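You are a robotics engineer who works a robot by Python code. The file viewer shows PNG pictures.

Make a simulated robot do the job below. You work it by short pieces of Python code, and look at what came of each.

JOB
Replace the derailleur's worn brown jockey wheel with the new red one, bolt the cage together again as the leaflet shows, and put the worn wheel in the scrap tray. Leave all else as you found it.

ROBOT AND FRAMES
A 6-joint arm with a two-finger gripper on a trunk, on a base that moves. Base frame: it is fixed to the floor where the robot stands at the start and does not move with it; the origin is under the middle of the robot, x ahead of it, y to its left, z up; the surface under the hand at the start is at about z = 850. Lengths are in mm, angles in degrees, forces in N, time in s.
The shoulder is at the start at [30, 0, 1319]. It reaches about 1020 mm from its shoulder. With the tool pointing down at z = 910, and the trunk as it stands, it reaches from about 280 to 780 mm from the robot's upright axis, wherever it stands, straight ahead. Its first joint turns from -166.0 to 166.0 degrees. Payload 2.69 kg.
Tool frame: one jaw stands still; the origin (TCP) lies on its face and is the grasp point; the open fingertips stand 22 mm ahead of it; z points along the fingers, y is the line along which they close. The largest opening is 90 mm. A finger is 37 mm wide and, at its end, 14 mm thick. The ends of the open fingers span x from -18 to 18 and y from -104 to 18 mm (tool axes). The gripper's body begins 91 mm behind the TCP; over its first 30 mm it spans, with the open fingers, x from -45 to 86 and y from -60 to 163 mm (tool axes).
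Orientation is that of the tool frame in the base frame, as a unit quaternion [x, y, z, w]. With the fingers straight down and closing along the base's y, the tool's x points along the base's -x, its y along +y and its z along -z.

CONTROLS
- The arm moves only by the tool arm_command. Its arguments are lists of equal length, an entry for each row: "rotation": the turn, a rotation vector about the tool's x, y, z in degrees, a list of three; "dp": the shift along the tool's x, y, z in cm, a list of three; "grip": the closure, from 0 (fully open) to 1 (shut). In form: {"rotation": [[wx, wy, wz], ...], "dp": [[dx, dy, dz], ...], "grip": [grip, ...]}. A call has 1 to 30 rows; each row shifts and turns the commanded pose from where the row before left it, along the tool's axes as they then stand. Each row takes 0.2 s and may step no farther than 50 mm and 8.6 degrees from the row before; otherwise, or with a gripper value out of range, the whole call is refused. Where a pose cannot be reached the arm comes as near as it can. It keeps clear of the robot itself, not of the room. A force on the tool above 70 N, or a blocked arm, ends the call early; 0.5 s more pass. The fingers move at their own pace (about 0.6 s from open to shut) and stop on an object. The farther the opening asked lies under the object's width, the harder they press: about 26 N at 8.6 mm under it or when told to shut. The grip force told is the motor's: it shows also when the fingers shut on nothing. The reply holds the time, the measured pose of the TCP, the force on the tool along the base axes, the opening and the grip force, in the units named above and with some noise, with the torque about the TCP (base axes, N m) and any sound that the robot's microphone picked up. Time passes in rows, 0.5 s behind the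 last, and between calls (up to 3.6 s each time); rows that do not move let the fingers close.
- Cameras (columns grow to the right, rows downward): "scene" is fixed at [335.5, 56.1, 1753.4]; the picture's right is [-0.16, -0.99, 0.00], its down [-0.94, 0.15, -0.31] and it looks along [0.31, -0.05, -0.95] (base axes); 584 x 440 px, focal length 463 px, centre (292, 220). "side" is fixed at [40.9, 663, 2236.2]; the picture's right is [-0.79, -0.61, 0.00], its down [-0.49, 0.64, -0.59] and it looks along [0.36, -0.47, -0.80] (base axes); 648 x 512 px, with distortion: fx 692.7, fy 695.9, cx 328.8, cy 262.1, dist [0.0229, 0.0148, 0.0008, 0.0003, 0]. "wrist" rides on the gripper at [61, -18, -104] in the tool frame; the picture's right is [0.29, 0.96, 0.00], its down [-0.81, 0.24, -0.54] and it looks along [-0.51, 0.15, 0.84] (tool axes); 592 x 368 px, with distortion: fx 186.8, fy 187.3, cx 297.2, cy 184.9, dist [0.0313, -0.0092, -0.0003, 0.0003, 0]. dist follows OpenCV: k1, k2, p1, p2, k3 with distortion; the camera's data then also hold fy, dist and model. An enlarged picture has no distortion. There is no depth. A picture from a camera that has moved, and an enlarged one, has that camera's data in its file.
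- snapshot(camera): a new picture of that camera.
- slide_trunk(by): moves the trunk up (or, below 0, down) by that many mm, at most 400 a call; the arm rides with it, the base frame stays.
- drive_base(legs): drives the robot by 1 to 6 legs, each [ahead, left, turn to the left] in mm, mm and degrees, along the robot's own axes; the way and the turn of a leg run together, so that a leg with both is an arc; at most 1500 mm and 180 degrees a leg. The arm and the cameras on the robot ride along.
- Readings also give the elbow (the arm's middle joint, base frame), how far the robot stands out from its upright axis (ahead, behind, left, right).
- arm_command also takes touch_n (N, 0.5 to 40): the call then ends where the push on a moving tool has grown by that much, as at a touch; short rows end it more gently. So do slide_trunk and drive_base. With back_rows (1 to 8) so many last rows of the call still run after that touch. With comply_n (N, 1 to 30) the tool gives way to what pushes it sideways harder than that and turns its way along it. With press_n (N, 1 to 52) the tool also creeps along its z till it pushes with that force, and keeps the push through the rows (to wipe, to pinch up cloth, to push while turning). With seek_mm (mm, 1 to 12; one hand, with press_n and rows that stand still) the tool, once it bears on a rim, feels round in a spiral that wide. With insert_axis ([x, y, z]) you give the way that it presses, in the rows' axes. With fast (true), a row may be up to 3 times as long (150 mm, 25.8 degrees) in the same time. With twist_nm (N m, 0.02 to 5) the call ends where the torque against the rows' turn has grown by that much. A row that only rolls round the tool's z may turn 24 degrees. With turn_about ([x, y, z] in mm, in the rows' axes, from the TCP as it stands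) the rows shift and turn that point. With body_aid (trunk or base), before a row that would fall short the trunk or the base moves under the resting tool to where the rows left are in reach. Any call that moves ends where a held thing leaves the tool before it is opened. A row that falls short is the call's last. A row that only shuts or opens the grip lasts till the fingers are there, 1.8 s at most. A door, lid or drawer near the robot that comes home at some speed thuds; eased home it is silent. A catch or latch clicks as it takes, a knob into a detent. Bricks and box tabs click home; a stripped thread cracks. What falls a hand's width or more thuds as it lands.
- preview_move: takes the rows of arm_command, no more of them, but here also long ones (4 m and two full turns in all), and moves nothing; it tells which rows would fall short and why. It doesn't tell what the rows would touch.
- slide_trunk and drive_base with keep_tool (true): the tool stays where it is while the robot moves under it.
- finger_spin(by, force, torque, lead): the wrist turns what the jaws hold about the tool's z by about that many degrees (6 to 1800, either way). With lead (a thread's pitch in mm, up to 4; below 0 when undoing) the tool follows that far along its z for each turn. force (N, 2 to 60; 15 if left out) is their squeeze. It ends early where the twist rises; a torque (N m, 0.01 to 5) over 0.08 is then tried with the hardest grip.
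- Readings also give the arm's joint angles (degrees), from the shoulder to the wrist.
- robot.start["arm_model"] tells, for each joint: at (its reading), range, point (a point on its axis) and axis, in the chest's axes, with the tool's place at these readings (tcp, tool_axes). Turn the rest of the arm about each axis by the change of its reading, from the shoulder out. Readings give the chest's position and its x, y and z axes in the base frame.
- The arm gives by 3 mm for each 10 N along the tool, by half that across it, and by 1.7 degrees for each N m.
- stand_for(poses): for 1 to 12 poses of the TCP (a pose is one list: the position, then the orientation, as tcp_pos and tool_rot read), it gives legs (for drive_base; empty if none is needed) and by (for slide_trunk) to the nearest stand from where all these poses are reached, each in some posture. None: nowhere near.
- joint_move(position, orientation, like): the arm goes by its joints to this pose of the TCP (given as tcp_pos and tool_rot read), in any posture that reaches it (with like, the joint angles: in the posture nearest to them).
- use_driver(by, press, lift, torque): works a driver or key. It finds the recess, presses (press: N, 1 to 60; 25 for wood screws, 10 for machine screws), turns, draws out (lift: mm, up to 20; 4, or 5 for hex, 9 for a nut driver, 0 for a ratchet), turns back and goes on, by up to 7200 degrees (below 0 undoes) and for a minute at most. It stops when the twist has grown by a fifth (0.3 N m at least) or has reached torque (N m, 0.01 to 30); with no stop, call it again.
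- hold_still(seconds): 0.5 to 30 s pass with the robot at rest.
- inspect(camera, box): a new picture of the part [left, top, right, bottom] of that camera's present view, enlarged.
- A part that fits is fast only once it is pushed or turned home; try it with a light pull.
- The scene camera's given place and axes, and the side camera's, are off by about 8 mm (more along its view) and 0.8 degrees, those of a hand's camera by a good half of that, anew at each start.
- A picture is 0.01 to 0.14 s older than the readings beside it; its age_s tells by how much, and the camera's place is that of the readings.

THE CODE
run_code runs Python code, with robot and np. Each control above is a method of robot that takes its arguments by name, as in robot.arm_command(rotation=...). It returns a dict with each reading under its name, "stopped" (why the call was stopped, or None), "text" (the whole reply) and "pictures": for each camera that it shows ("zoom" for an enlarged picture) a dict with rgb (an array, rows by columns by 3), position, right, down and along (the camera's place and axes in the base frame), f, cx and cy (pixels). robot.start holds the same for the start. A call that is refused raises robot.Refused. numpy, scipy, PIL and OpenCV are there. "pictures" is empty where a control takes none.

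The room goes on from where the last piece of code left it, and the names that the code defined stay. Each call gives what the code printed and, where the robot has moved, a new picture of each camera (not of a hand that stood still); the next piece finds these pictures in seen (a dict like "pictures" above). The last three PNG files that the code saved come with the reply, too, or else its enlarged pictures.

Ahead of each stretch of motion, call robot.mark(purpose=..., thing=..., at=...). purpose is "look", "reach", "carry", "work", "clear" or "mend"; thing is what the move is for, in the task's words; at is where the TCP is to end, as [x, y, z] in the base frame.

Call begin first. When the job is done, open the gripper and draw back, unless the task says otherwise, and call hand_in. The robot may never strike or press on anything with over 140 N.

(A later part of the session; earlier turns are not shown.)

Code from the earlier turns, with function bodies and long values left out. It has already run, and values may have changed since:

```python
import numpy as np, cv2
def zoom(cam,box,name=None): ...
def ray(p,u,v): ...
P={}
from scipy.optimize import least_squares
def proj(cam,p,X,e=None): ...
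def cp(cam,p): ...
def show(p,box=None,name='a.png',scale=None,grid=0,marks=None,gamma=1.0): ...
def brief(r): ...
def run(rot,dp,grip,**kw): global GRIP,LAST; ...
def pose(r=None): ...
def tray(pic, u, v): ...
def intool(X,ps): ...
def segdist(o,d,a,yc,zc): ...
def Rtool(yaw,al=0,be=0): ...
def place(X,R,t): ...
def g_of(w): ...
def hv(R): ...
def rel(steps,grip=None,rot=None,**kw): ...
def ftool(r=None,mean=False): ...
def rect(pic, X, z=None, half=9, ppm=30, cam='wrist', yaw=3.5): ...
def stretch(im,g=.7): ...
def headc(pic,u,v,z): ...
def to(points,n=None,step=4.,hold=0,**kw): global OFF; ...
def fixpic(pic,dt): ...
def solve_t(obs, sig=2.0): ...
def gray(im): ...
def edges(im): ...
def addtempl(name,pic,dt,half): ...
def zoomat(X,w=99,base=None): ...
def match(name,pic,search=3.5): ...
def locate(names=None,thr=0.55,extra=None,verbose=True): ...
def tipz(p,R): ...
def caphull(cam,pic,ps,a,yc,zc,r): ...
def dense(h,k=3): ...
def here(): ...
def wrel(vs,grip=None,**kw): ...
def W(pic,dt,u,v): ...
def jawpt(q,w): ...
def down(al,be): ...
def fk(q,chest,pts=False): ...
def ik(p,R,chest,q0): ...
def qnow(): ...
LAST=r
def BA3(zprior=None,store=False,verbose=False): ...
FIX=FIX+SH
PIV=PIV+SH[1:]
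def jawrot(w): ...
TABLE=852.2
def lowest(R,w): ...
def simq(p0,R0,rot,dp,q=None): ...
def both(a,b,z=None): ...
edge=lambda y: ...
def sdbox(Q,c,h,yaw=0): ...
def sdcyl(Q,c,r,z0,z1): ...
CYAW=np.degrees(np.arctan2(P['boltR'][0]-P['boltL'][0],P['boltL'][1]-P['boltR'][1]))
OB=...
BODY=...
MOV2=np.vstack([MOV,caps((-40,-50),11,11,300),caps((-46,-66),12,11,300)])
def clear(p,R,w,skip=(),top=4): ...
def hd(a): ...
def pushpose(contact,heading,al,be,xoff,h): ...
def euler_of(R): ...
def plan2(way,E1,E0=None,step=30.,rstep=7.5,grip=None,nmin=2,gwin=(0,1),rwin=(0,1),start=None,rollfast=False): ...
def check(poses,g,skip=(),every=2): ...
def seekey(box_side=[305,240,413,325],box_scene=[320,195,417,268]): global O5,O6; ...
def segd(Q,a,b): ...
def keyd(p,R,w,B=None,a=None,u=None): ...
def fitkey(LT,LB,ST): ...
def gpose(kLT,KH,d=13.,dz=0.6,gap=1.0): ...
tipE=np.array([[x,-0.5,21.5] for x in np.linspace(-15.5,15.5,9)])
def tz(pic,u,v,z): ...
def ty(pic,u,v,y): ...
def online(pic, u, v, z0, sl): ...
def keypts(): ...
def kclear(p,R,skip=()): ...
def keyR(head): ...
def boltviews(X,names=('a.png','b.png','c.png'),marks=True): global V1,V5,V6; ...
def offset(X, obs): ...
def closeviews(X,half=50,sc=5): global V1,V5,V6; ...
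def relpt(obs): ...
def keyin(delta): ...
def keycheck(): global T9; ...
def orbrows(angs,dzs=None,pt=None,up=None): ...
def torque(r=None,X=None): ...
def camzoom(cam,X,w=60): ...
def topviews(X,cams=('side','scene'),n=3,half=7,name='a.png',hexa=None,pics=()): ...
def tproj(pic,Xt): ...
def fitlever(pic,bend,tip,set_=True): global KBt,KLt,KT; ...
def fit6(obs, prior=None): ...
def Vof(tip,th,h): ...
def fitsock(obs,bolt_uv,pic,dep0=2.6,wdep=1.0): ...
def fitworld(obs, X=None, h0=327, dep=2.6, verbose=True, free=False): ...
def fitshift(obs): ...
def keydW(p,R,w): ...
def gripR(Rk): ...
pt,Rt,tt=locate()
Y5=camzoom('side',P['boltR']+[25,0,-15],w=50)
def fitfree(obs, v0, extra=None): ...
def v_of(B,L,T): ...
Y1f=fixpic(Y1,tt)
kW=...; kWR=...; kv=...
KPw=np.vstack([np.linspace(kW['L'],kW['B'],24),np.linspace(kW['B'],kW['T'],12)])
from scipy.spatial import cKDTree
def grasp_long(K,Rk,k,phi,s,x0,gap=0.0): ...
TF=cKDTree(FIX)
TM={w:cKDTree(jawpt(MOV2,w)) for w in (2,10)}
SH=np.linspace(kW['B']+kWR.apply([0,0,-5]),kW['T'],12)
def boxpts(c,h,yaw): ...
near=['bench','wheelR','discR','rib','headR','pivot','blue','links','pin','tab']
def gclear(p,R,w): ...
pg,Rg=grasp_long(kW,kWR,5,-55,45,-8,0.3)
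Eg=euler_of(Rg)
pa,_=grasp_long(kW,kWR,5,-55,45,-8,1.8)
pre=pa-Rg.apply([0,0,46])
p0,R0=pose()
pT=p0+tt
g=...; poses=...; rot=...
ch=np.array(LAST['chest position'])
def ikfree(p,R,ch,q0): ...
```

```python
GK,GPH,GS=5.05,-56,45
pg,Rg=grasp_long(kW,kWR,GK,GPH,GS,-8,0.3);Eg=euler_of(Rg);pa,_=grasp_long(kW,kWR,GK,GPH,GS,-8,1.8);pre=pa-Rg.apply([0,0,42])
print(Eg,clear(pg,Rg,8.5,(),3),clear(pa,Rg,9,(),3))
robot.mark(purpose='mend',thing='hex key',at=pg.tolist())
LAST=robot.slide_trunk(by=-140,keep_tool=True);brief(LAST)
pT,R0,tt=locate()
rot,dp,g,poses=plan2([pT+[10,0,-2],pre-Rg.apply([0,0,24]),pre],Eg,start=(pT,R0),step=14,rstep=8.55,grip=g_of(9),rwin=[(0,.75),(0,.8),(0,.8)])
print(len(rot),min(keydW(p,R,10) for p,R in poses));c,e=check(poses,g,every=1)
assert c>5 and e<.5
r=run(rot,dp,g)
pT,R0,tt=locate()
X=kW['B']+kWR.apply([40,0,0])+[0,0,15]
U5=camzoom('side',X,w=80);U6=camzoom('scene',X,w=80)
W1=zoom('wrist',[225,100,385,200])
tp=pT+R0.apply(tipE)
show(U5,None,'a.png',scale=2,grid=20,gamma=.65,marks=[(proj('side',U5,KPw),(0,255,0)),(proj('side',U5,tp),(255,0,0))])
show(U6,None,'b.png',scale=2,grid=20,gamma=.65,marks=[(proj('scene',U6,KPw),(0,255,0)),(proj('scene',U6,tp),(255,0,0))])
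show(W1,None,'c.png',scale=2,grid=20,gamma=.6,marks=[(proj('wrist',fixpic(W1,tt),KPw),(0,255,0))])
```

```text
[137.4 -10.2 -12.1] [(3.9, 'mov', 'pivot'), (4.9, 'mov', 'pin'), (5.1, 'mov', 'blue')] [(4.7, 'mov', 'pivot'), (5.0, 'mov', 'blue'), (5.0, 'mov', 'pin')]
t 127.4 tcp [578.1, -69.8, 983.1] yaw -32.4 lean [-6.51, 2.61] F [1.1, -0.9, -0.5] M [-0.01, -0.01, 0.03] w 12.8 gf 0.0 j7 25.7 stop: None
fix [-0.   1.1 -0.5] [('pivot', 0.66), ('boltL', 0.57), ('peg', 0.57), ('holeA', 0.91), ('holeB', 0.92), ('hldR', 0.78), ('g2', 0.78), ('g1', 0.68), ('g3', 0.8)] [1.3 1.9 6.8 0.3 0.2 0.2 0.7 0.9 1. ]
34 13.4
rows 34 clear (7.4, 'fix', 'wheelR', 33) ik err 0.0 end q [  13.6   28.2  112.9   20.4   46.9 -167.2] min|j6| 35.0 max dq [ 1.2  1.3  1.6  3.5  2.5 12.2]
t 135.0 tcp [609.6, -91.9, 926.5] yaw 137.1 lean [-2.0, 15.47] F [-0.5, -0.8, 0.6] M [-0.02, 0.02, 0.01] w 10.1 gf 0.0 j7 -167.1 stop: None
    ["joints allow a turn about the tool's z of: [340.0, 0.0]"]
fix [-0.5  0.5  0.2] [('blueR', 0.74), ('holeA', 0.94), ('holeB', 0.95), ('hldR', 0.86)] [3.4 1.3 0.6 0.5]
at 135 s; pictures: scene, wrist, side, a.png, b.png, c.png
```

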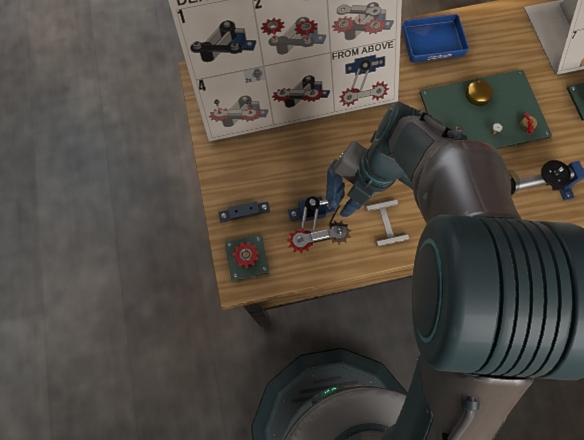

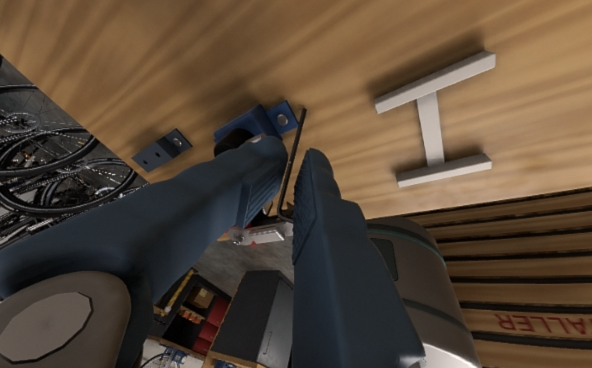

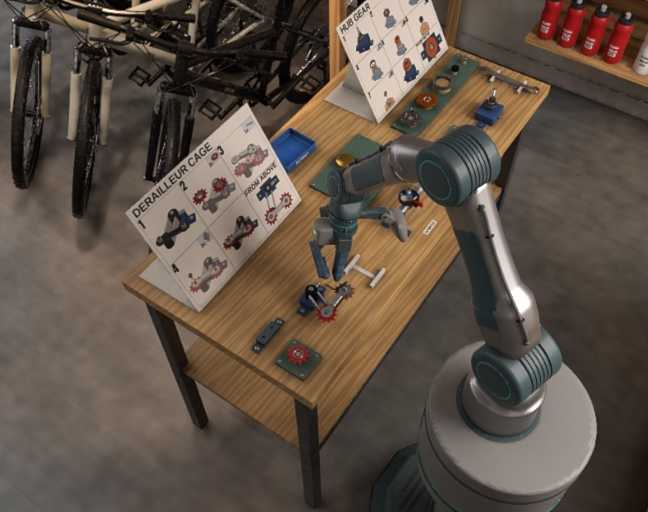

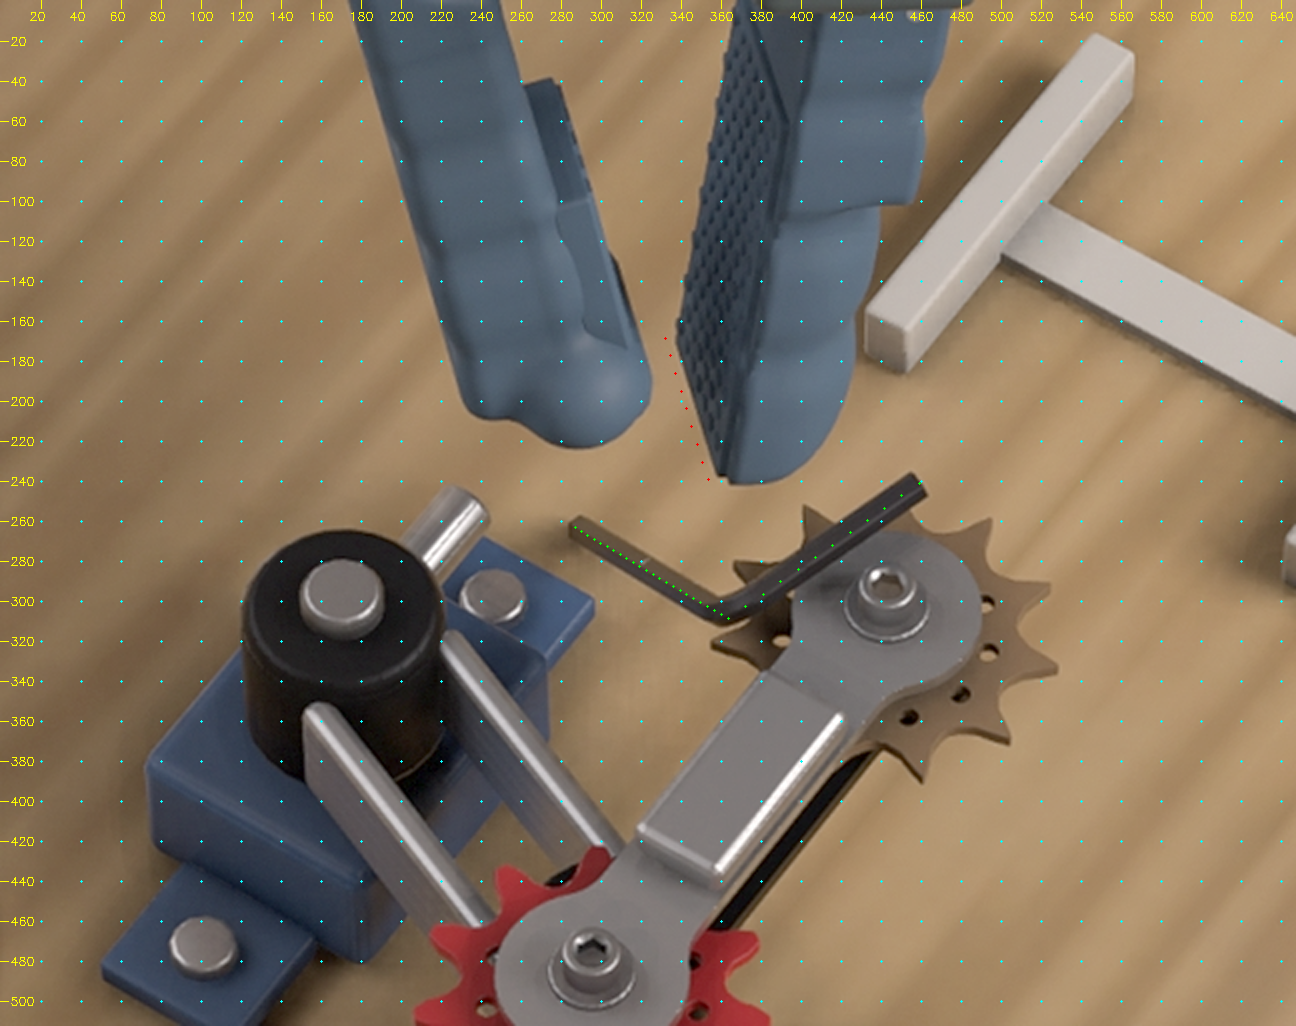

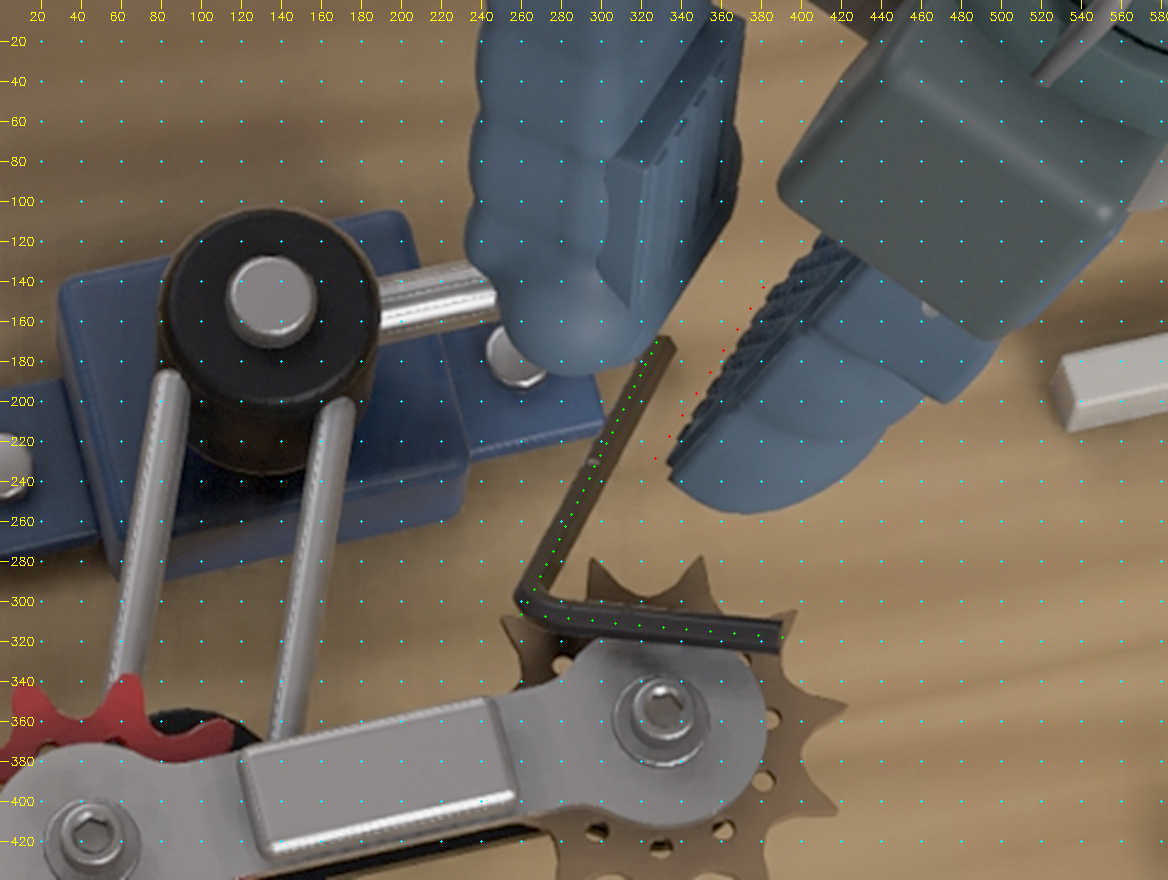

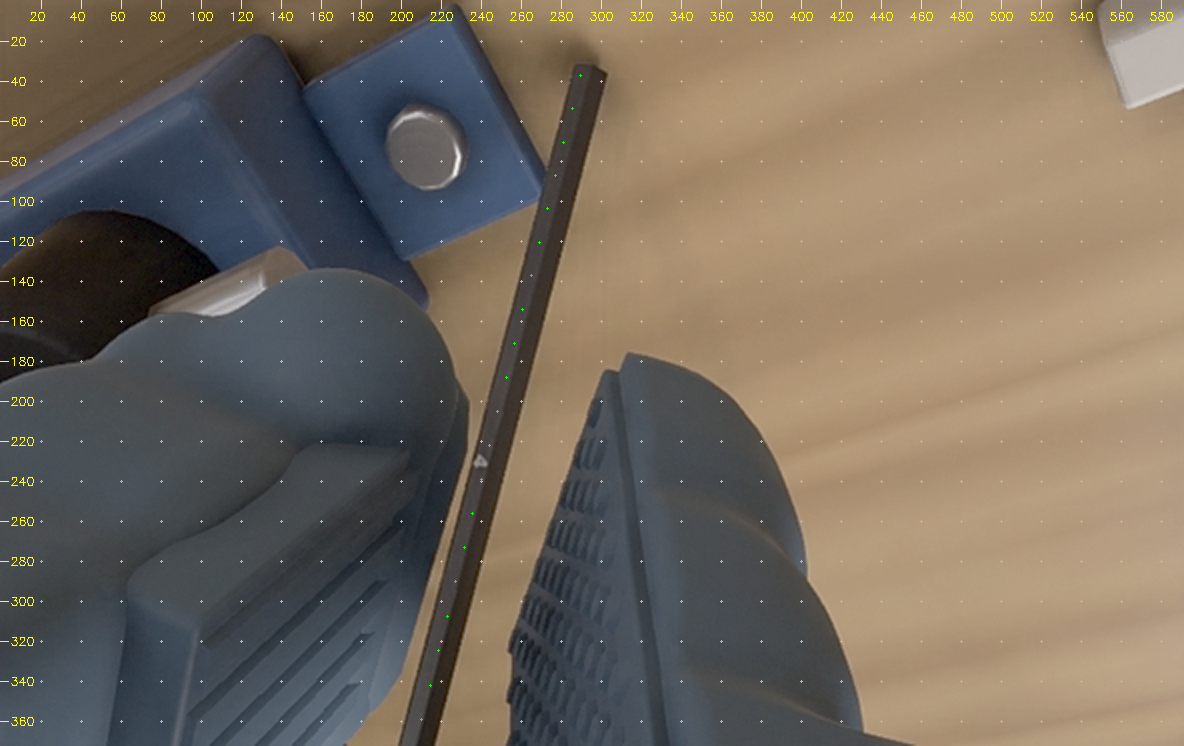

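```python
W1f=fixpic(W1,tt)
obs=[('side',Y5,'L',(188,236),1),('side',Y5,'T',(462,200),1),('side',Y5,'BL',(240,266.5),1),('side',Y5,'BL',(280,290),1),('side',Y5,'BT',(360,274),1),('side',Y5,'BT',(420,231),1),
 ('wrist',Y1f,'BT',(180,81.5),1),('wrist',Y1f,'BT',(280,81.5),1),('scene',U6,'L',(332.5,170),1),('scene',U6,'T',(390,318.5),1),('scene',U6,'BL',(275,273.5),1),
 ('wrist',W1f,'L',(294,38),.7),('wrist',W1f,'BL',(243,230),.7),('wrist',W1f,'BL',(211,360),.7)]
kW,kWR,kv=fitfree(obs,kv,extra=lambda K:[(K['L'][2]-TABLE-1.6)*2])
KPw=np.vstack([np.linspace(kW['L'],kW['B'],24),np.linspace(kW['B'],kW['T'],12)])
pg,Rg=grasp_long(kW,kWR,GK,GPH,GS,-8,-0.5);pa,_=grasp_long(kW,kWR,GK,GPH,GS,-8,0.9);print(euler_of(Rg),euler_of(R0),intool(pa,(pT,R0)))
print({n:intool(kW[n],(pT,R0)).round(1) for n in 'LBT'})
pm=pa-Rg.apply([0,0,8])
rot,dp,g,poses=plan2([pa-Rg.apply([0,0,32]),pm],euler_of(Rg),start=(pT,R0),step=5,rwin=(0,.3))
print([keydW(p,R,9) for p,R in poses]);check(poses,g,every=1)
r=run(rot,dp,g,touch_n=4)
pT,R0,tt=locate()
U5=camzoom('side',X,w=80);U6=camzoom('scene',X,w=80);W1=zoom('wrist',[225,110,385,210])
tp=pT+R0.apply(tipE)
show(U5,[100,80,520,400],'a.png',scale=2,grid=20,gamma=.65,marks=[(proj('side',U5,KPw),(0,255,0)),(proj('side',U5,tp),(255,0,0))])
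show(U6,[100,60,520,400],'b.png',scale=2,grid=20,gamma=.65,marks=[(proj('scene',U6,KPw),(0,255,0)),(proj('scene',U6,tp),(255,0,0))])
show(W1,None,'c.png',scale=2,grid=20,gamma=.6,marks=[(proj('wrist',fixpic(W1,tt),KPw),(0,255,0))])
print({n:intool(kW[n],(pT,R0)).round(1) for n in 'LBT'})
```

```text
{'B': [577.1, -52.0, 918.0], 'L': [631.9, -87.1, 852.7], 'T': [566.4, -82.9, 925.6]} [ 1.5 -1.6 -0.9  0.7 -0.8  0.2  1.5  1.  -0.8 -1.4 -3.   1.   0.3 -0.4 -1.9 -1.4 -1.3 -0.1  0.4 -2.3]
[137.2 -10.  -12. ] [137.2 -10.3 -12. ] [-1.4 -0.9 43. ]
{'L': array([29.7, -4.2, 71.4]), 'B': array([-46.7,  -4.5,  19.9]), 'T': array([-36.5,  23.6,   4.5])}
[np.float64(12.6), np.float64(9.3), np.float64(5.7), np.float64(2.1), np.float64(0.4), np.float64(0.4), np.float64(0.4), np.float64(0.5), np.float64(0.7)]
rows 9 clear (5.4, 'mov', 'pin', 7) ik err 0.0 end q [  12.4   31.3  114.3   22.1   42.4 -168.1] min|j6| 42.0 max dq [0.2 0.4 0.2 0.3 0.6 0.2]
t 137.3 tcp [606.2, -79.4, 898.7] yaw 137.1 lean [-2.06, 15.26] F [0.7, -0.8, 0.7] M [-0.01, -0.01, 0.0] w 10.1 gf 0.0 j7 -167.5 stop: stopped in row 9: the force on the tool changed by as much as was asked; the commanded pose now lies on the row's line, as far along as the tool got
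    ["joints allow a turn about the tool's z of: [340.0, 0.0]", "stopped in row 9: the force on the tool changed by as much as was asked; the commanded pose now lies on the row's line, as far along as the tool got"]
fix [-0.7  1.3 -1.8] [('blueR', 0.65), ('holeA', 0.95), ('holeB', 0.94), ('hldR', 0.84), ('g3', 0.69)] [2.  0.8 0.3 0.3 1.6]
{'L': array([33.2, -3. , 40.6]), 'B': array([-43.2,  -2.9, -11.1]), 'T': array([-32.9,  25.3, -26.3])}
at 137 s; pictures: scene, wrist, side, a.png, b.png, c.png
```

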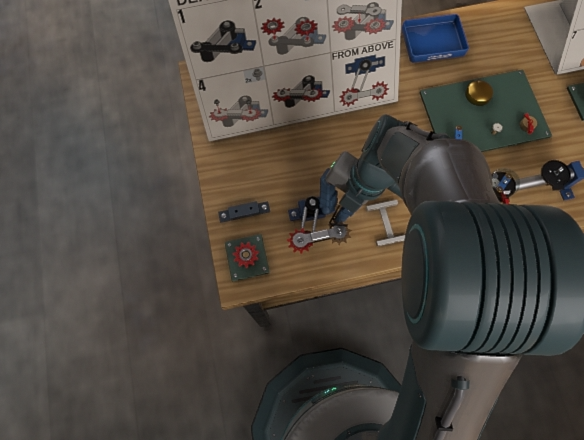

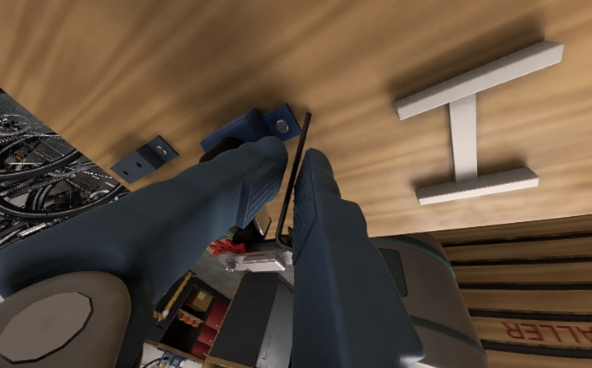

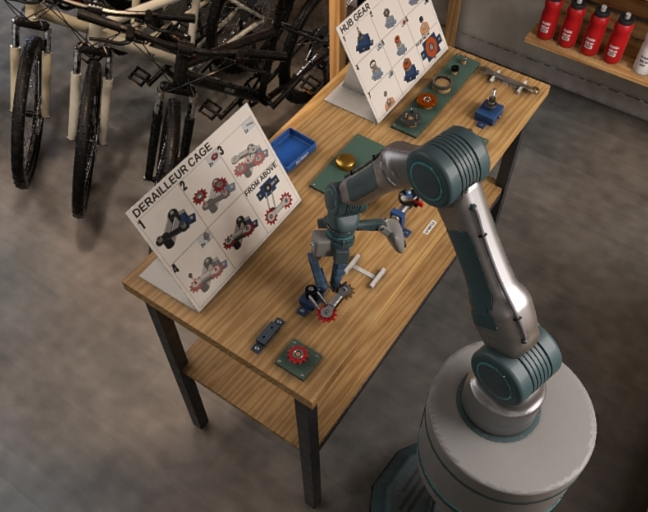

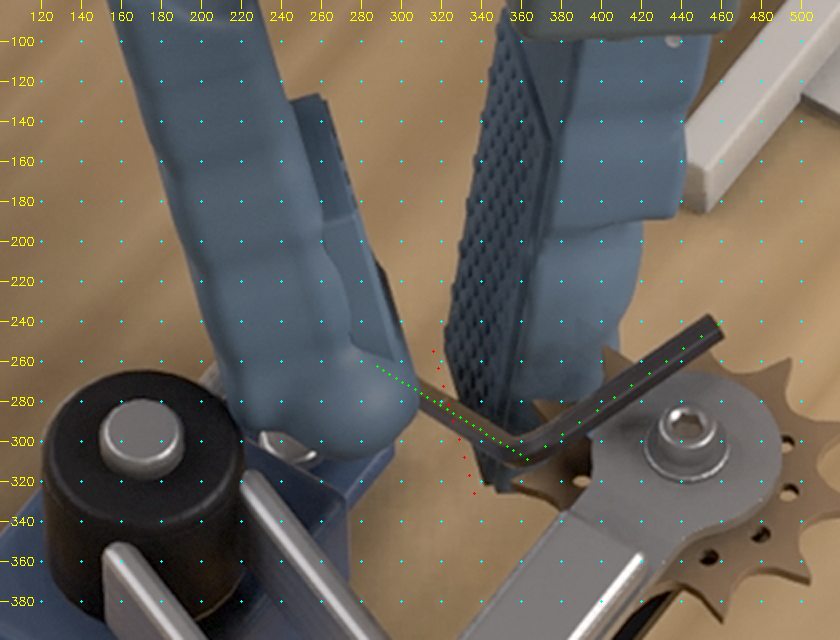

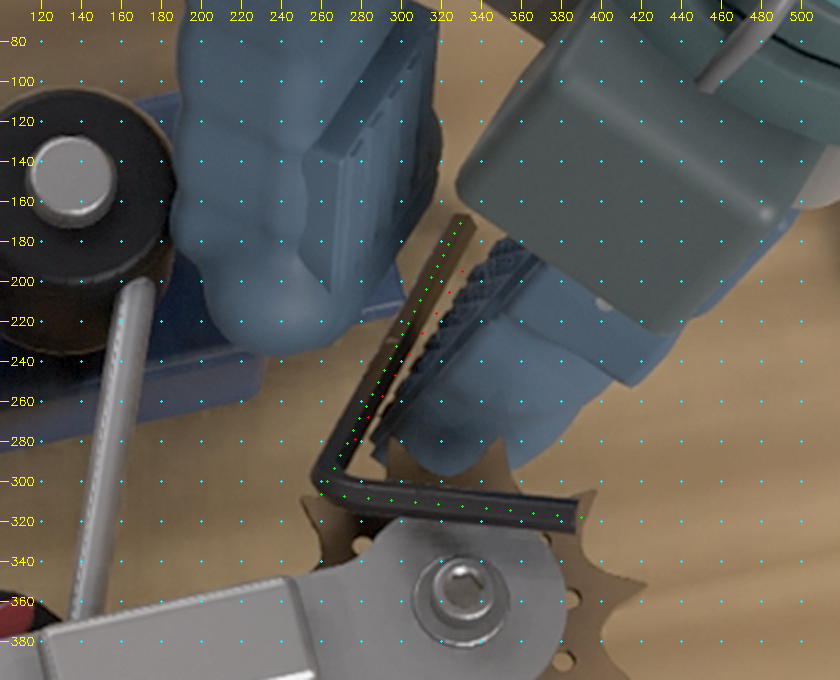

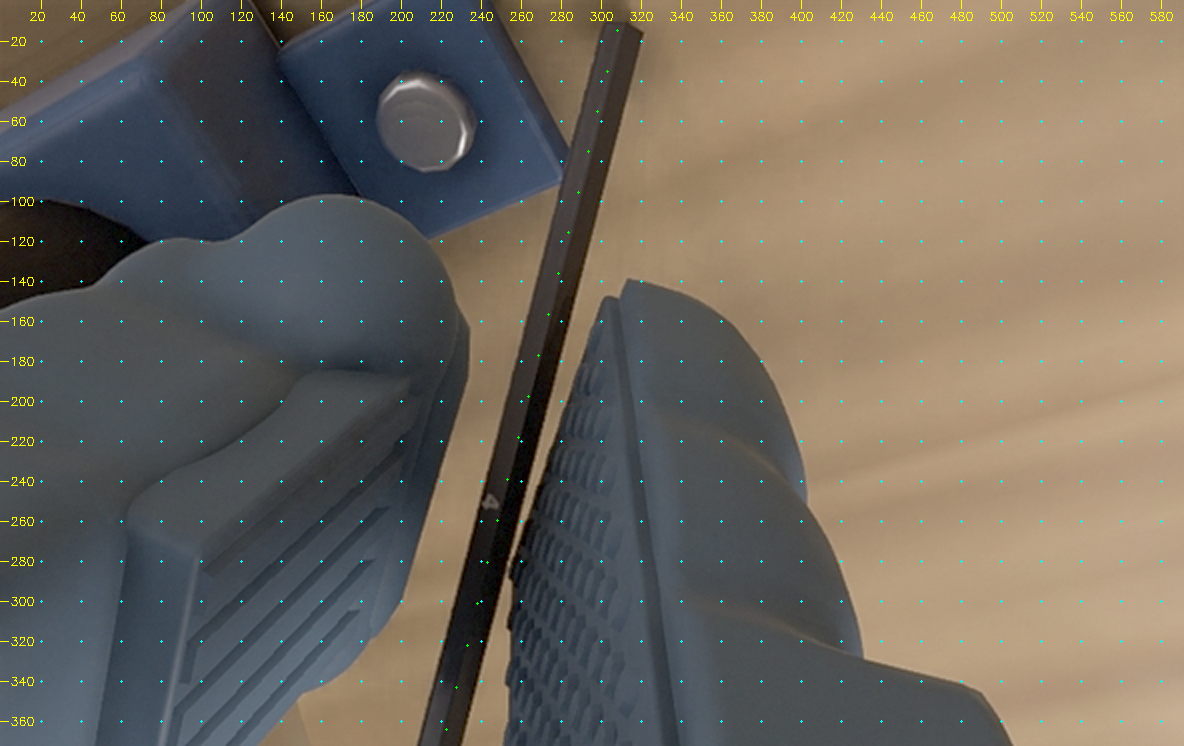

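```python
print(clear(pT,R0,10.1,(),6))
MP=pT+R0.apply(jawpt(MOV2,10.1));FP=pT+R0.apply(FIX)
lowM=MP[MP[:,2]<935][::3];lowF=FP[FP[:,2]<925][::2]
Z5=camzoom('side',X,w=54);Z6=camzoom('scene',X,w=54)
show(Z5,None,'a.png',scale=2,grid=20,gamma=.6,marks=[(proj('side',Z5,lowM),(255,255,0)),(proj('side',Z5,lowF),(255,0,0))])
show(Z6,None,'b.png',scale=2,grid=20,gamma=.6,marks=[(proj('scene',Z6,lowM),(255,255,0)),(proj('scene',Z6,lowF),(255,0,0))])
W2=zoom('wrist',[180,110,310,191]);show(W2,None,'c.png',scale=2,grid=20,gamma=.55)
i=np.argmin(OB['pin'](MP));print(MP[i],intool(MP[i],(pT,R0)));i=np.argmin(OB['pivot'](MP));print(MP[i],intool(MP[i],(pT,R0)));i=np.argmin(OB['wheelR'](FP));print(FP[i],intool(FP[i],(pT,R0)))
```

```text
[(3.6, 'mov', 'pin'), (4.5, 'fix', 'wheelR'), (6.5, 'mov', 'pivot'), (7.8, 'mov', 'links'), (14.1, 'fix', 'discR'), (16.2, 'mov', 'blue')]
[635.3 -63.9 890.9] [ 13.  -28.6   9.8]
[617.3 -46.3 900.8] [-13.6 -31.    5.6]
[585.6 -77.4 909.3] [-18.9  11.2  -9.8]
at 137 s; pictures: a.png, b.png, c.png
```

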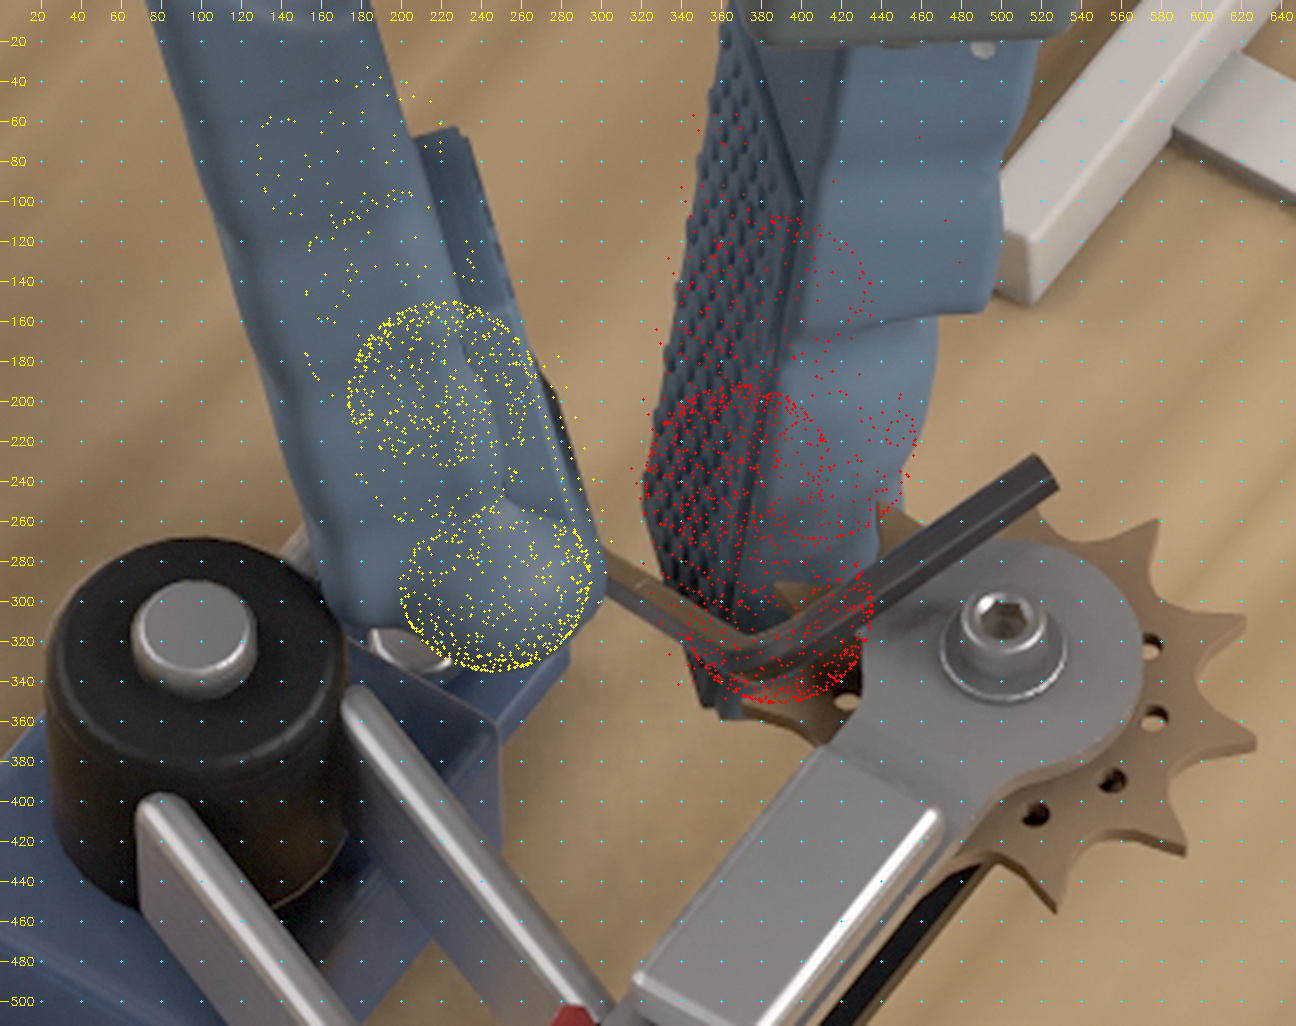

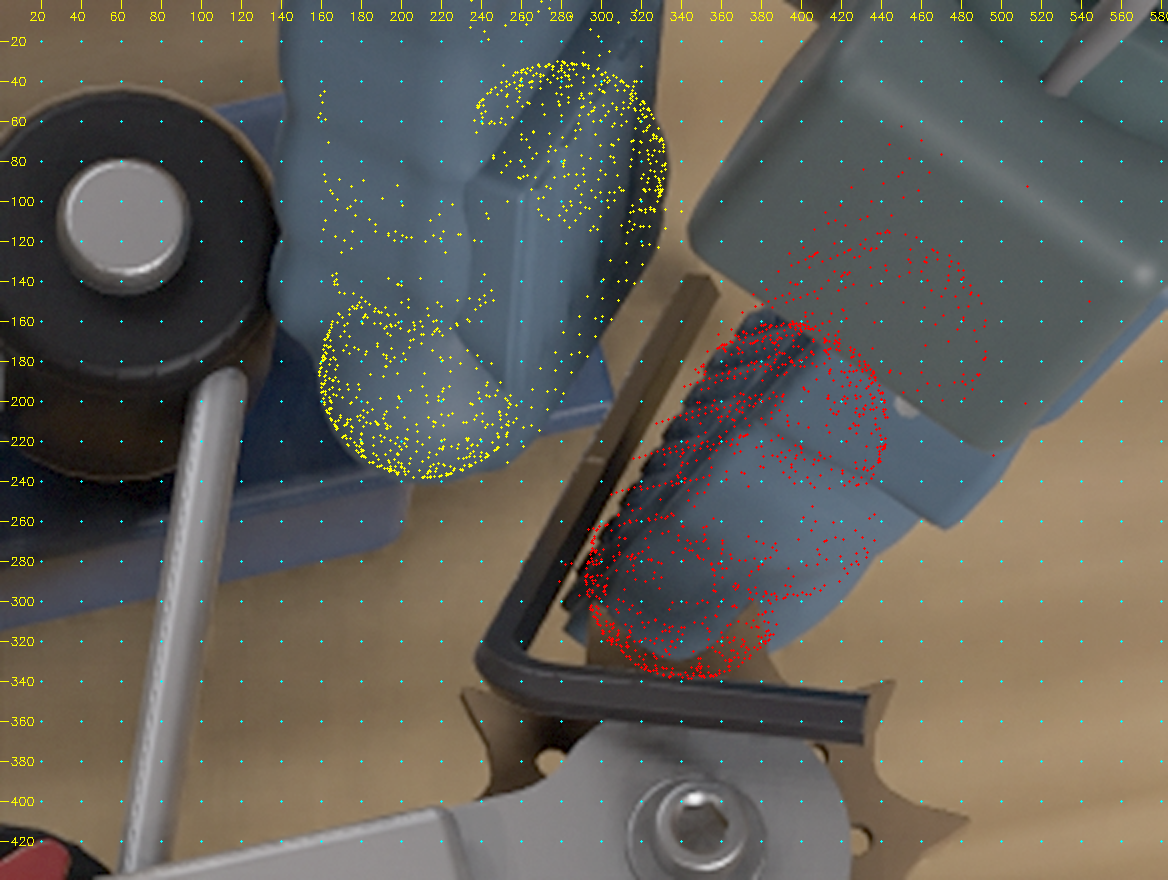

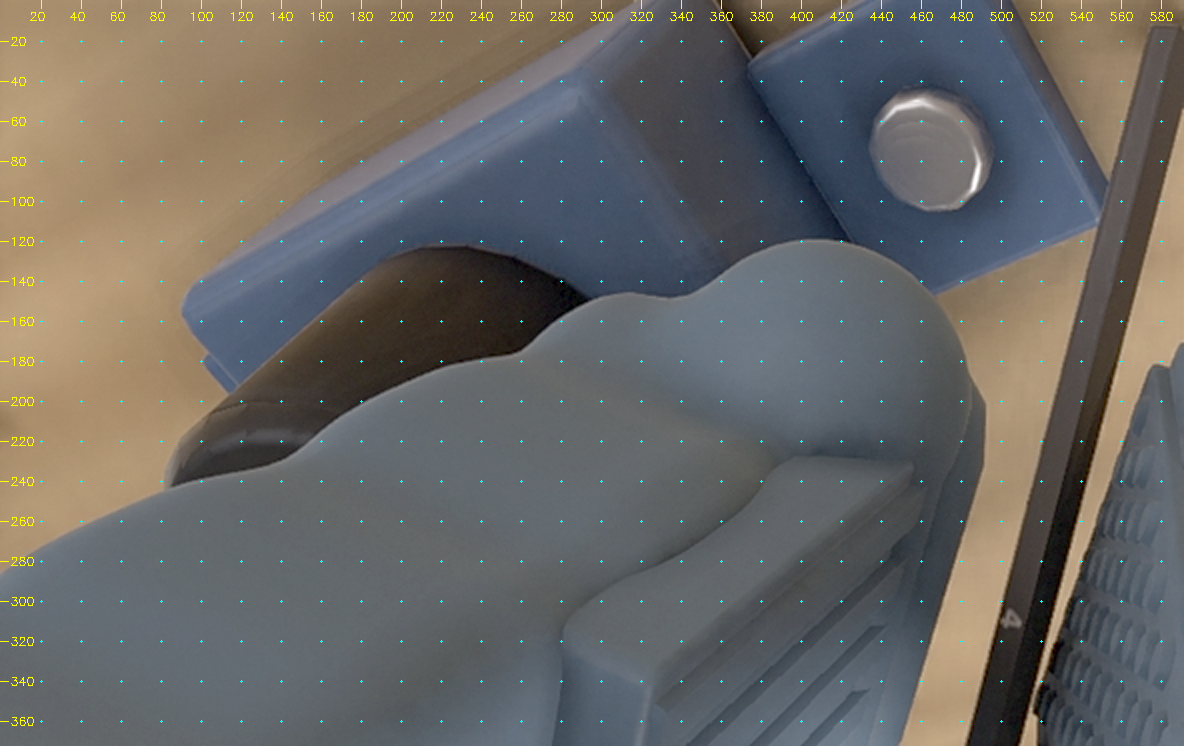

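```python
def rayT(cam,pic,u,v):
    if cam=='wrist': return tray(pic,u,v)
    o,d=ray(cp(cam,pic),u,v);return R0.inv().apply(o-pT)-np.array([0,0.7,0]),R0.inv().apply(d)
sil=[('side',Z5,-1,[(160,285),(163,302),(175,312),(190,314),(150,255),(135,200),(118,150),(100,90),(76,0)]),
     ('scene',Z6,-1,[(137,115),(134,140),(137,158),(148,168),(140,10),(140,60)]),
     ('wrist',W2,1,[(262,176),(280,157),(300,148),(320,147),(200,187),(150,222),(100,238),(0,280)])]
rays=[(sg,)+rayT(c,p,*uv) for c,p,sg,L in sil for uv in L]
def f(v):
    out=[]
    for sg,o,d in rays:
        a=np.array([sg*v[0],v[1],v[2]]);b=np.array([sg*v[4],v[5],v[2]-60]);Q=np.linspace(a,b,120)-o
        out.append(np.linalg.norm(np.cross(Q,d),axis=1).min()-v[3])
    return np.r_[out,0.1*(v[3]-7),0.1*(v[4]-v[0])]
s=least_squares(f,[12,-32,-3,7,12,-60]);print(s.x.round(1),s.fun.round(1))
c2=s.x
def unjaw(q,w):
    a=-jawrot(w);y=q[:,1]-PIV[0];z=q[:,2]-PIV[1]
    return np.column_stack([q[:,0],PIV[0]+y*np.cos(a)+z*np.sin(a),PIV[1]-y*np.sin(a)+z*np.cos(a)])
rng=np.random.default_rng(0);N=2500
dirs=rng.normal(size=(N,3));dirs/=np.linalg.norm(dirs,axis=1)[:,None]
t=np.where(rng.random(N)<.35,0,rng.random(N));xs=np.where(rng.random(N)<.6,np.sign(dirs[:,0]),rng.uniform(-1,1,N))
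BK=np.column_stack([xs*(c2[0]+(c2[4]-c2[0])*t),c2[1]+(c2[5]-c2[1])*t,c2[2]-60*t])+dirs*c2[3]
MOV2=np.vstack([MOV2,unjaw(BK,10.1)]);TM={w:cKDTree(jawpt(MOV2,w)) for w in (2,10)}
print(clear(pT,R0,10.1,(),4))
MP=pT+R0.apply(jawpt(MOV2,10.1)+[0,.7,0]);lowM=MP[MP[:,2]<945][::3]
show(Z5,[0,0,400,400],'a.png',scale=2,grid=20,gamma=.6,marks=[(proj('side',Z5,lowM),(255,255,0))])
```

```text
[  7.2 -29.1   1.5  11.1   4.8 -50.8] [-0.4  0.9  0.8 -0.2 -0.4 -0.9 -0.8 -1.   0.9  0.5  0.8  0.8 -0.3  0.7  0.4 -1.3 -0.2 -0.3 -0.8  0.5 -0.5  0.2  0.5  0.4 -0.2]
[(-3.5, 'mov', 'pin'), (-0.4, 'mov', 'pivot'), (3.5, 'mov', 'links'), (4.5, 'fix', 'wheelR')]
at 137 s; pictures: a.png
```

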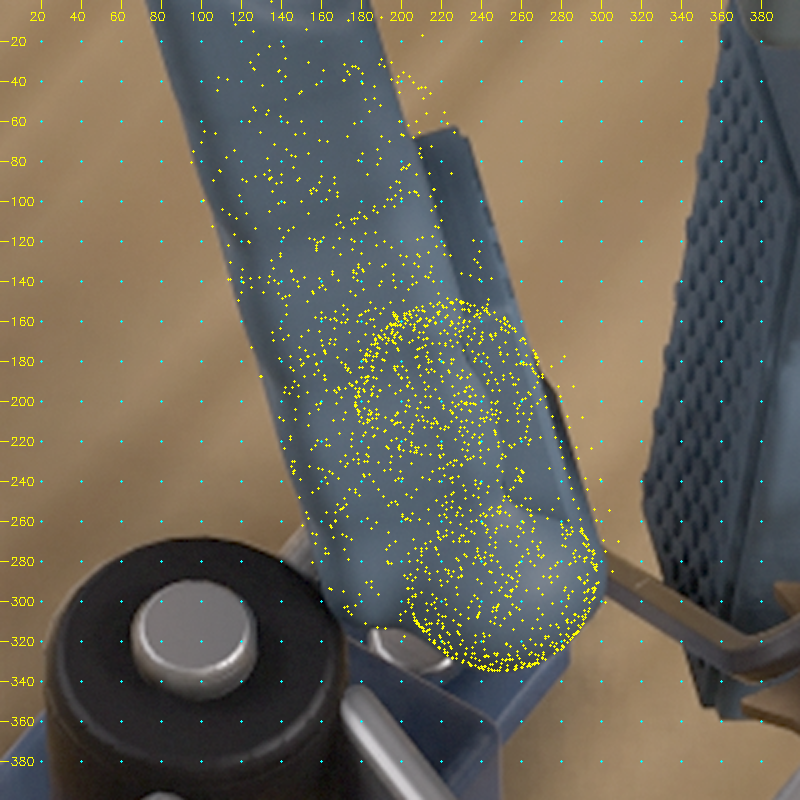

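```python
MOV2=MOV2[:-N]
def f2(v): return np.r_[f(v)[:-2],2*(v[3]-7),0.1*(v[4]-v[0])]
s=least_squares(f2,[12,-32,-3,7,12,-60]);print(s.x.round(1),s.fun.round(1));c2=s.x
BK=np.column_stack([xs*(c2[0]+(c2[4]-c2[0])*t),c2[1]+(c2[5]-c2[1])*t,c2[2]-60*t])+dirs*c2[3]
MOV2=np.vstack([MOV2,unjaw(BK,10.1)]);TM={w:cKDTree(jawpt(MOV2,w)) for w in (2,10)}
print(clear(pT,R0,10.1,(),4))
SH=np.linspace(kW['B']+kWR.apply([0,0,-5]),kW['T'],12)
PC={w:np.vstack([FIX[::2],jawpt(MOV2,w)[::3],BODY[::3]]) for w in (7,)}
def gclear(p,R,w=7):
    Q=p+R.apply(PC[w]);return min((round(float(OB[n](Q).min()),1),n) for n in near)
ch=np.array(LAST['chest position'])
for k0 in (5,5.25,5.5,5.75,6,1.75,2,2.25,2.5,3):
  sg=-1 if k0>4 else 1;rows=[]
  for ph in (50,60,70,80):
    best=max((gclear(*grasp_long(kW,kWR,k0,sg*ph,s_,x,0.0)),s_,x) for s_ in range(24,58,3) for x in (0,5*sg,9*sg))
    p,R=grasp_long(kW,kWR,k0,sg*ph,best[1],best[2],0);rows.append((ph,best,euler_of(R).round(0).astype(int).tolist()))
  print(k0,rows)
```

```text
[  9.9 -32.3   2.7   7.2   4.5 -55.2] [-0.1  1.   1.   0.4 -0.1 -0.9 -0.9 -1.4  1.3  0.2  0.5  0.6 -0.1  0.6  0.1 -1.5 -0.5 -0.5 -0.7  0.5 -0.3  0.5  1.1  0.4 -0.5]
[(-0.8, 'mov', 'pin'), (-0.3, 'mov', 'pivot'), (3.4, 'mov', 'links'), (4.5, 'fix', 'wheelR')]
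5 [(50, ((-1.6, 'wheelR'), 30, -5), [139, -8, -6]), (60, ((-1.5, 'wheelR'), 24, -9), [139, -8, -16]), (70, ((-1.6, 'wheelR'), 30, 0), [139, -8, -26]), (80, ((-1.7, 'wheelR'), 30, 0), [139, -8, -36])]
5.25 [(50, ((-0.1, 'wheelR'), 33, -9), [128, -18, -8]), (60, ((-1.4, 'pin'), 30, -9), [128, -18, -18]), (70, ((-1.5, 'wheelR'), 33, 0), [128, -18, -28]), (80, ((-1.3, 'wheelR'), 33, 0), [128, -18, -38])]
5.5 [(50, ((1.1, 'wheelR'), 36, -9), [116, -28, -13]), (60, ((1.1, 'wheelR'), 36, -9), [116, -28, -23]), (70, ((1.0, 'wheelR'), 30, -9), [116, -28, -33]), (80, ((-0.1, 'pin'), 27, -9), [116, -28, -43])]
5.75 [(50, ((1.5, 'pin'), 48, -9), [101, -36, -21]), (60, ((4.0, 'wheelR'), 42, -9), [101, -36, -31]), (70, ((4.0, 'bench'), 42, -9), [101, -36, -41]), (80, ((1.0, 'bench'), 36, -5), [101, -36, -51])]
6 [(50, ((-1.0, 'bench'), 51, -9), [83, -42, -32]), (60, ((-0.5, 'bench'), 45, -9), [83, -42, -42]), (70, ((-2.1, 'bench'), 33, -5), [83, -42, -52]), (80, ((-6.0, 'discR'), 24, 0), [83, -42, -62])]
1.75 [(50, ((1.3, 'pin'), 39, 9), [-30, -3, 5]), (60, ((0.9, 'blue'), 48, 9), [-30, -3, 15]), (70, ((0.8, 'tab'), 45, 9), [-30, -3, 25]), (80, ((-0.0, 'tab'), 48, 5), [-30, -3, 35])]
2 [(50, ((0.6, 'blue'), 42, 9), [-41, 8, 6]), (60, ((2.6, 'wheelR'), 39, 9), [-41, 8, 16]), (70, ((3.1, 'blue'), 42, 9), [-41, 8, 26]), (80, ((1.1, 'tab'), 45, 9), [-41, 8, 36])]
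2.25 [(50, ((-1.0, 'blue'), 57, 9), [-52, 18, 8]), (60, ((0.7, 'blue'), 42, 9), [-52, 18, 18]), (70, ((3.6, 'blue'), 39, 9), [-52, 18, 28]), (80, ((1.5, 'tab'), 45, 9), [-52, 18, 38])]
2.5 [(50, ((0.4, 'blue'), 57, 9), [-64, 28, 13]), (60, ((0.8, 'blue'), 42, 9), [-64, 28, 23]), (70, ((2.4, 'blue'), 39, 9), [-64, 28, 33]), (80, ((1.5, 'blue'), 42, 9), [-64, 28, 43])]
3 [(50, ((1.7, 'pin'), 42, 9), [-97, 42, 32]), (60, ((2.5, 'wheelR'), 39, 9), [-97, 42, 42]), (70, ((4.2, 'bench'), 36, 9), [-97, 42, 52]), (80, ((2.1, 'pin'), 30, 9), [-97, 42, 62])]
at 137 s; pictures: none, as the robot has not moved
```

```python
NUBZ=3.5
FIXb=FIX+[0,1.0,0]
PC={7:np.vstack([FIXb[::2],jawpt(MOV2,7.5)[::3]+[0,.7,0],BODY[::3]])}
def gpath(p,R):
    z=R.apply([0,0,1]);return min(gclear(p-z*d,R) for d in (0,8,16,24,32))
out=[]
for k0 in (1.9,2.0,2.1,2.2,2.3,5.7,5.8,5.9,2.8,2.9,3.0):
  sg=-1 if k0>4 else 1
  for ph in (55,62,68):
    c=sorted([(gclear(*grasp_long(kW,kWR,k0,sg*ph,s_,sg*x,0.2)),s_,x) for s_ in range(34,50,2) for x in (6,9)])[-4:]
    best=max((gpath(*grasp_long(kW,kWR,k0,sg*ph,s_,sg*x,0.2)),cc,s_,x) for cc,s_,x in c)
    p,R=grasp_long(kW,kWR,k0,sg*ph,best[2],sg*best[3],0);E=euler_of(R)
    q=ikfree(p,R,ch,np.array([12,35,112,10,35,-E[0]-20]))
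    print(k0,ph,best,E.round(0),q.round(0))
```

```text
1.9 55 ((0.4, 'pin'), (1.6, 'blue'), 42, 9) [-36.   4.  10.] [  8.  32. 112.  12.  44.  19.]
1.9 62 ((0.9, 'pin'), (1.8, 'blue'), 46, 6) [-36.   4.  17.] [ 10.  36. 107.  14.  52.  16.]
1.9 68 ((2.0, 'blue'), (2.0, 'blue'), 44, 9) [-36.   4.  23.] [ 11.  39. 103.  15.  59.  15.]
2.0 55 ((0.8, 'blue'), (0.8, 'blue'), 42, 9) [-41.   8.  11.] [ 10.  32. 114.  19.  42.  15.]
2.0 62 ((1.6, 'pin'), (3.7, 'blue'), 40, 9) [-41.   8.  18.] [ 12.  35. 109.  20.  50.  13.]
2.0 68 ((2.5, 'blue'), (2.5, 'blue'), 46, 6) [-41.   8.  24.] [ 13.  38. 105.  21.  57.  12.]
2.1 55 ((0.0, 'wheelR'), (0.4, 'blue'), 42, 9) [-45.  12.  11.] [ 12.  31. 116.  26.  40.  10.]
2.1 62 ((1.6, 'blue'), (1.6, 'blue'), 44, 6) [-45.  12.  18.] [ 14.  34. 111.  27.  48.   9.]
2.1 68 ((3.1, 'blue'), (3.1, 'blue'), 44, 6) [-45.  12.  24.] [ 15.  37. 107.  27.  55.   8.]
2.2 55 ((-1.0, 'wheelR'), (-0.3, 'blue'), 42, 9) [-50.  16.  13.] [ 15.  31. 118.  34.  38.   5.]
2.2 62 ((0.4, 'wheelR'), (1.7, 'blue'), 44, 6) [-50.  16.  20.] [ 16.  34. 114.  34.  47.   4.]
2.2 68 ((3.0, 'wheelR'), (3.2, 'blue'), 44, 6) [-50.  16.  26.] [ 17.  37. 110.  33.  54.   4.]
2.3 55 ((-0.8, 'wheelR'), (-0.5, 'blue'), 44, 9) [-54.  20.  14.] [ 17.  31. 120.  43.  37.  -2.]
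2.3 62 ((0.6, 'wheelR'), (1.7, 'blue'), 42, 9) [-54.  20.  21.] [ 18.  33. 116.  41.  46.  -1.]
2.3 68 ((2.0, 'wheelR'), (2.6, 'blue'), 44, 6) [-54.  20.  27.] [ 19.  36. 112.  40.  53.  -1.]
5.7 55 ((0.9, 'wheelR'), (1.9, 'pin'), 48, 9) [104. -34. -24.] [  24.   32.  129.   82.   40. -210.]
5.7 62 ((1.6, 'wheelR'), (4.1, 'bench'), 44, 9) [104. -34. -31.] [  26.   35.  126.   74.   47. -206.]
5.7 68 ((3.9, 'wheelR'), (4.7, 'bench'), 42, 9) [104. -34. -37.] [  27.   38.  122.   69.   53. -203.]
5.8 55 ((-0.6, 'wheelR'), (1.8, 'bench'), 48, 9) [ 97. -37. -28.] [  26.   33.  131.   90.   43. -216.]
5.8 62 ((1.7, 'wheelR'), (3.5, 'bench'), 44, 9) [ 97. -37. -35.] [  28.   36.  128.   82.   50. -212.]
5.8 68 ((3.2, 'wheelR'), (4.2, 'bench'), 42, 9) [ 97. -37. -41.] [  29.   39.  125.   76.   55. -209.]
5.9 55 ((-0.5, 'wheelR'), (0.0, 'wheelR'), 48, 9) [ 90. -40. -32.] [  27.   35.  134.   98.   47. -222.]
5.9 62 ((1.7, 'bench'), (1.7, 'bench'), 46, 9) [ 90. -40. -39.] [  29.   38.  130.   89.   53. -217.]
5.9 68 ((2.2, 'bench'), (2.2, 'bench'), 44, 6) [ 90. -40. -45.] [  30.   40.  127.   83.   58. -214.]
2.8 55 ((-1.1, 'wheelR'), (1.3, 'pin'), 44, 9) [-83.  37.  28.] [ 25.  33. 131.  89.  43. -35.]
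2.8 62 ((-0.7, 'wheelR'), (3.2, 'pin'), 42, 9) [-83.  37.  35.] [ 27.  35. 128.  82.  50. -31.]
2.8 68 ((-0.3, 'wheelR'), (4.0, 'blue'), 40, 9) [-83.  37.  41.] [ 29.  38. 124.  76.  55. -28.]
2.9 55 ((-1.7, 'discR'), (1.9, 'pin'), 42, 9) [-90.  40.  32.] [ 26.  33. 134.  97.  47. -40.]
2.9 62 ((-0.3, 'discR'), (3.9, 'pin'), 40, 9) [-90.  40.  39.] [ 29.  36. 130.  89.  53. -36.]
2.9 68 ((-0.1, 'wheelR'), (5.1, 'blue'), 38, 9) [-90.  40.  45.] [ 30.  39. 127.  83.  58. -33.]
3.0 55 ((-1.7, 'discR'), (2.0, 'pin'), 42, 9) [-97.  42.  37.] [ 27.  35. 136. 104.  51. -45.]
3.0 62 ((-0.7, 'discR'), (3.6, 'bench'), 40, 9) [-97.  42.  44.] [ 30.  38. 133.  95.  56. -41.]
3.0 68 ((0.6, 'discR'), (4.0, 'bench'), 38, 9) [-97.  42.  50.] [ 31.  41. 129.  89.  61. -38.]
at 137 s; pictures: none, as the robot has not moved
```

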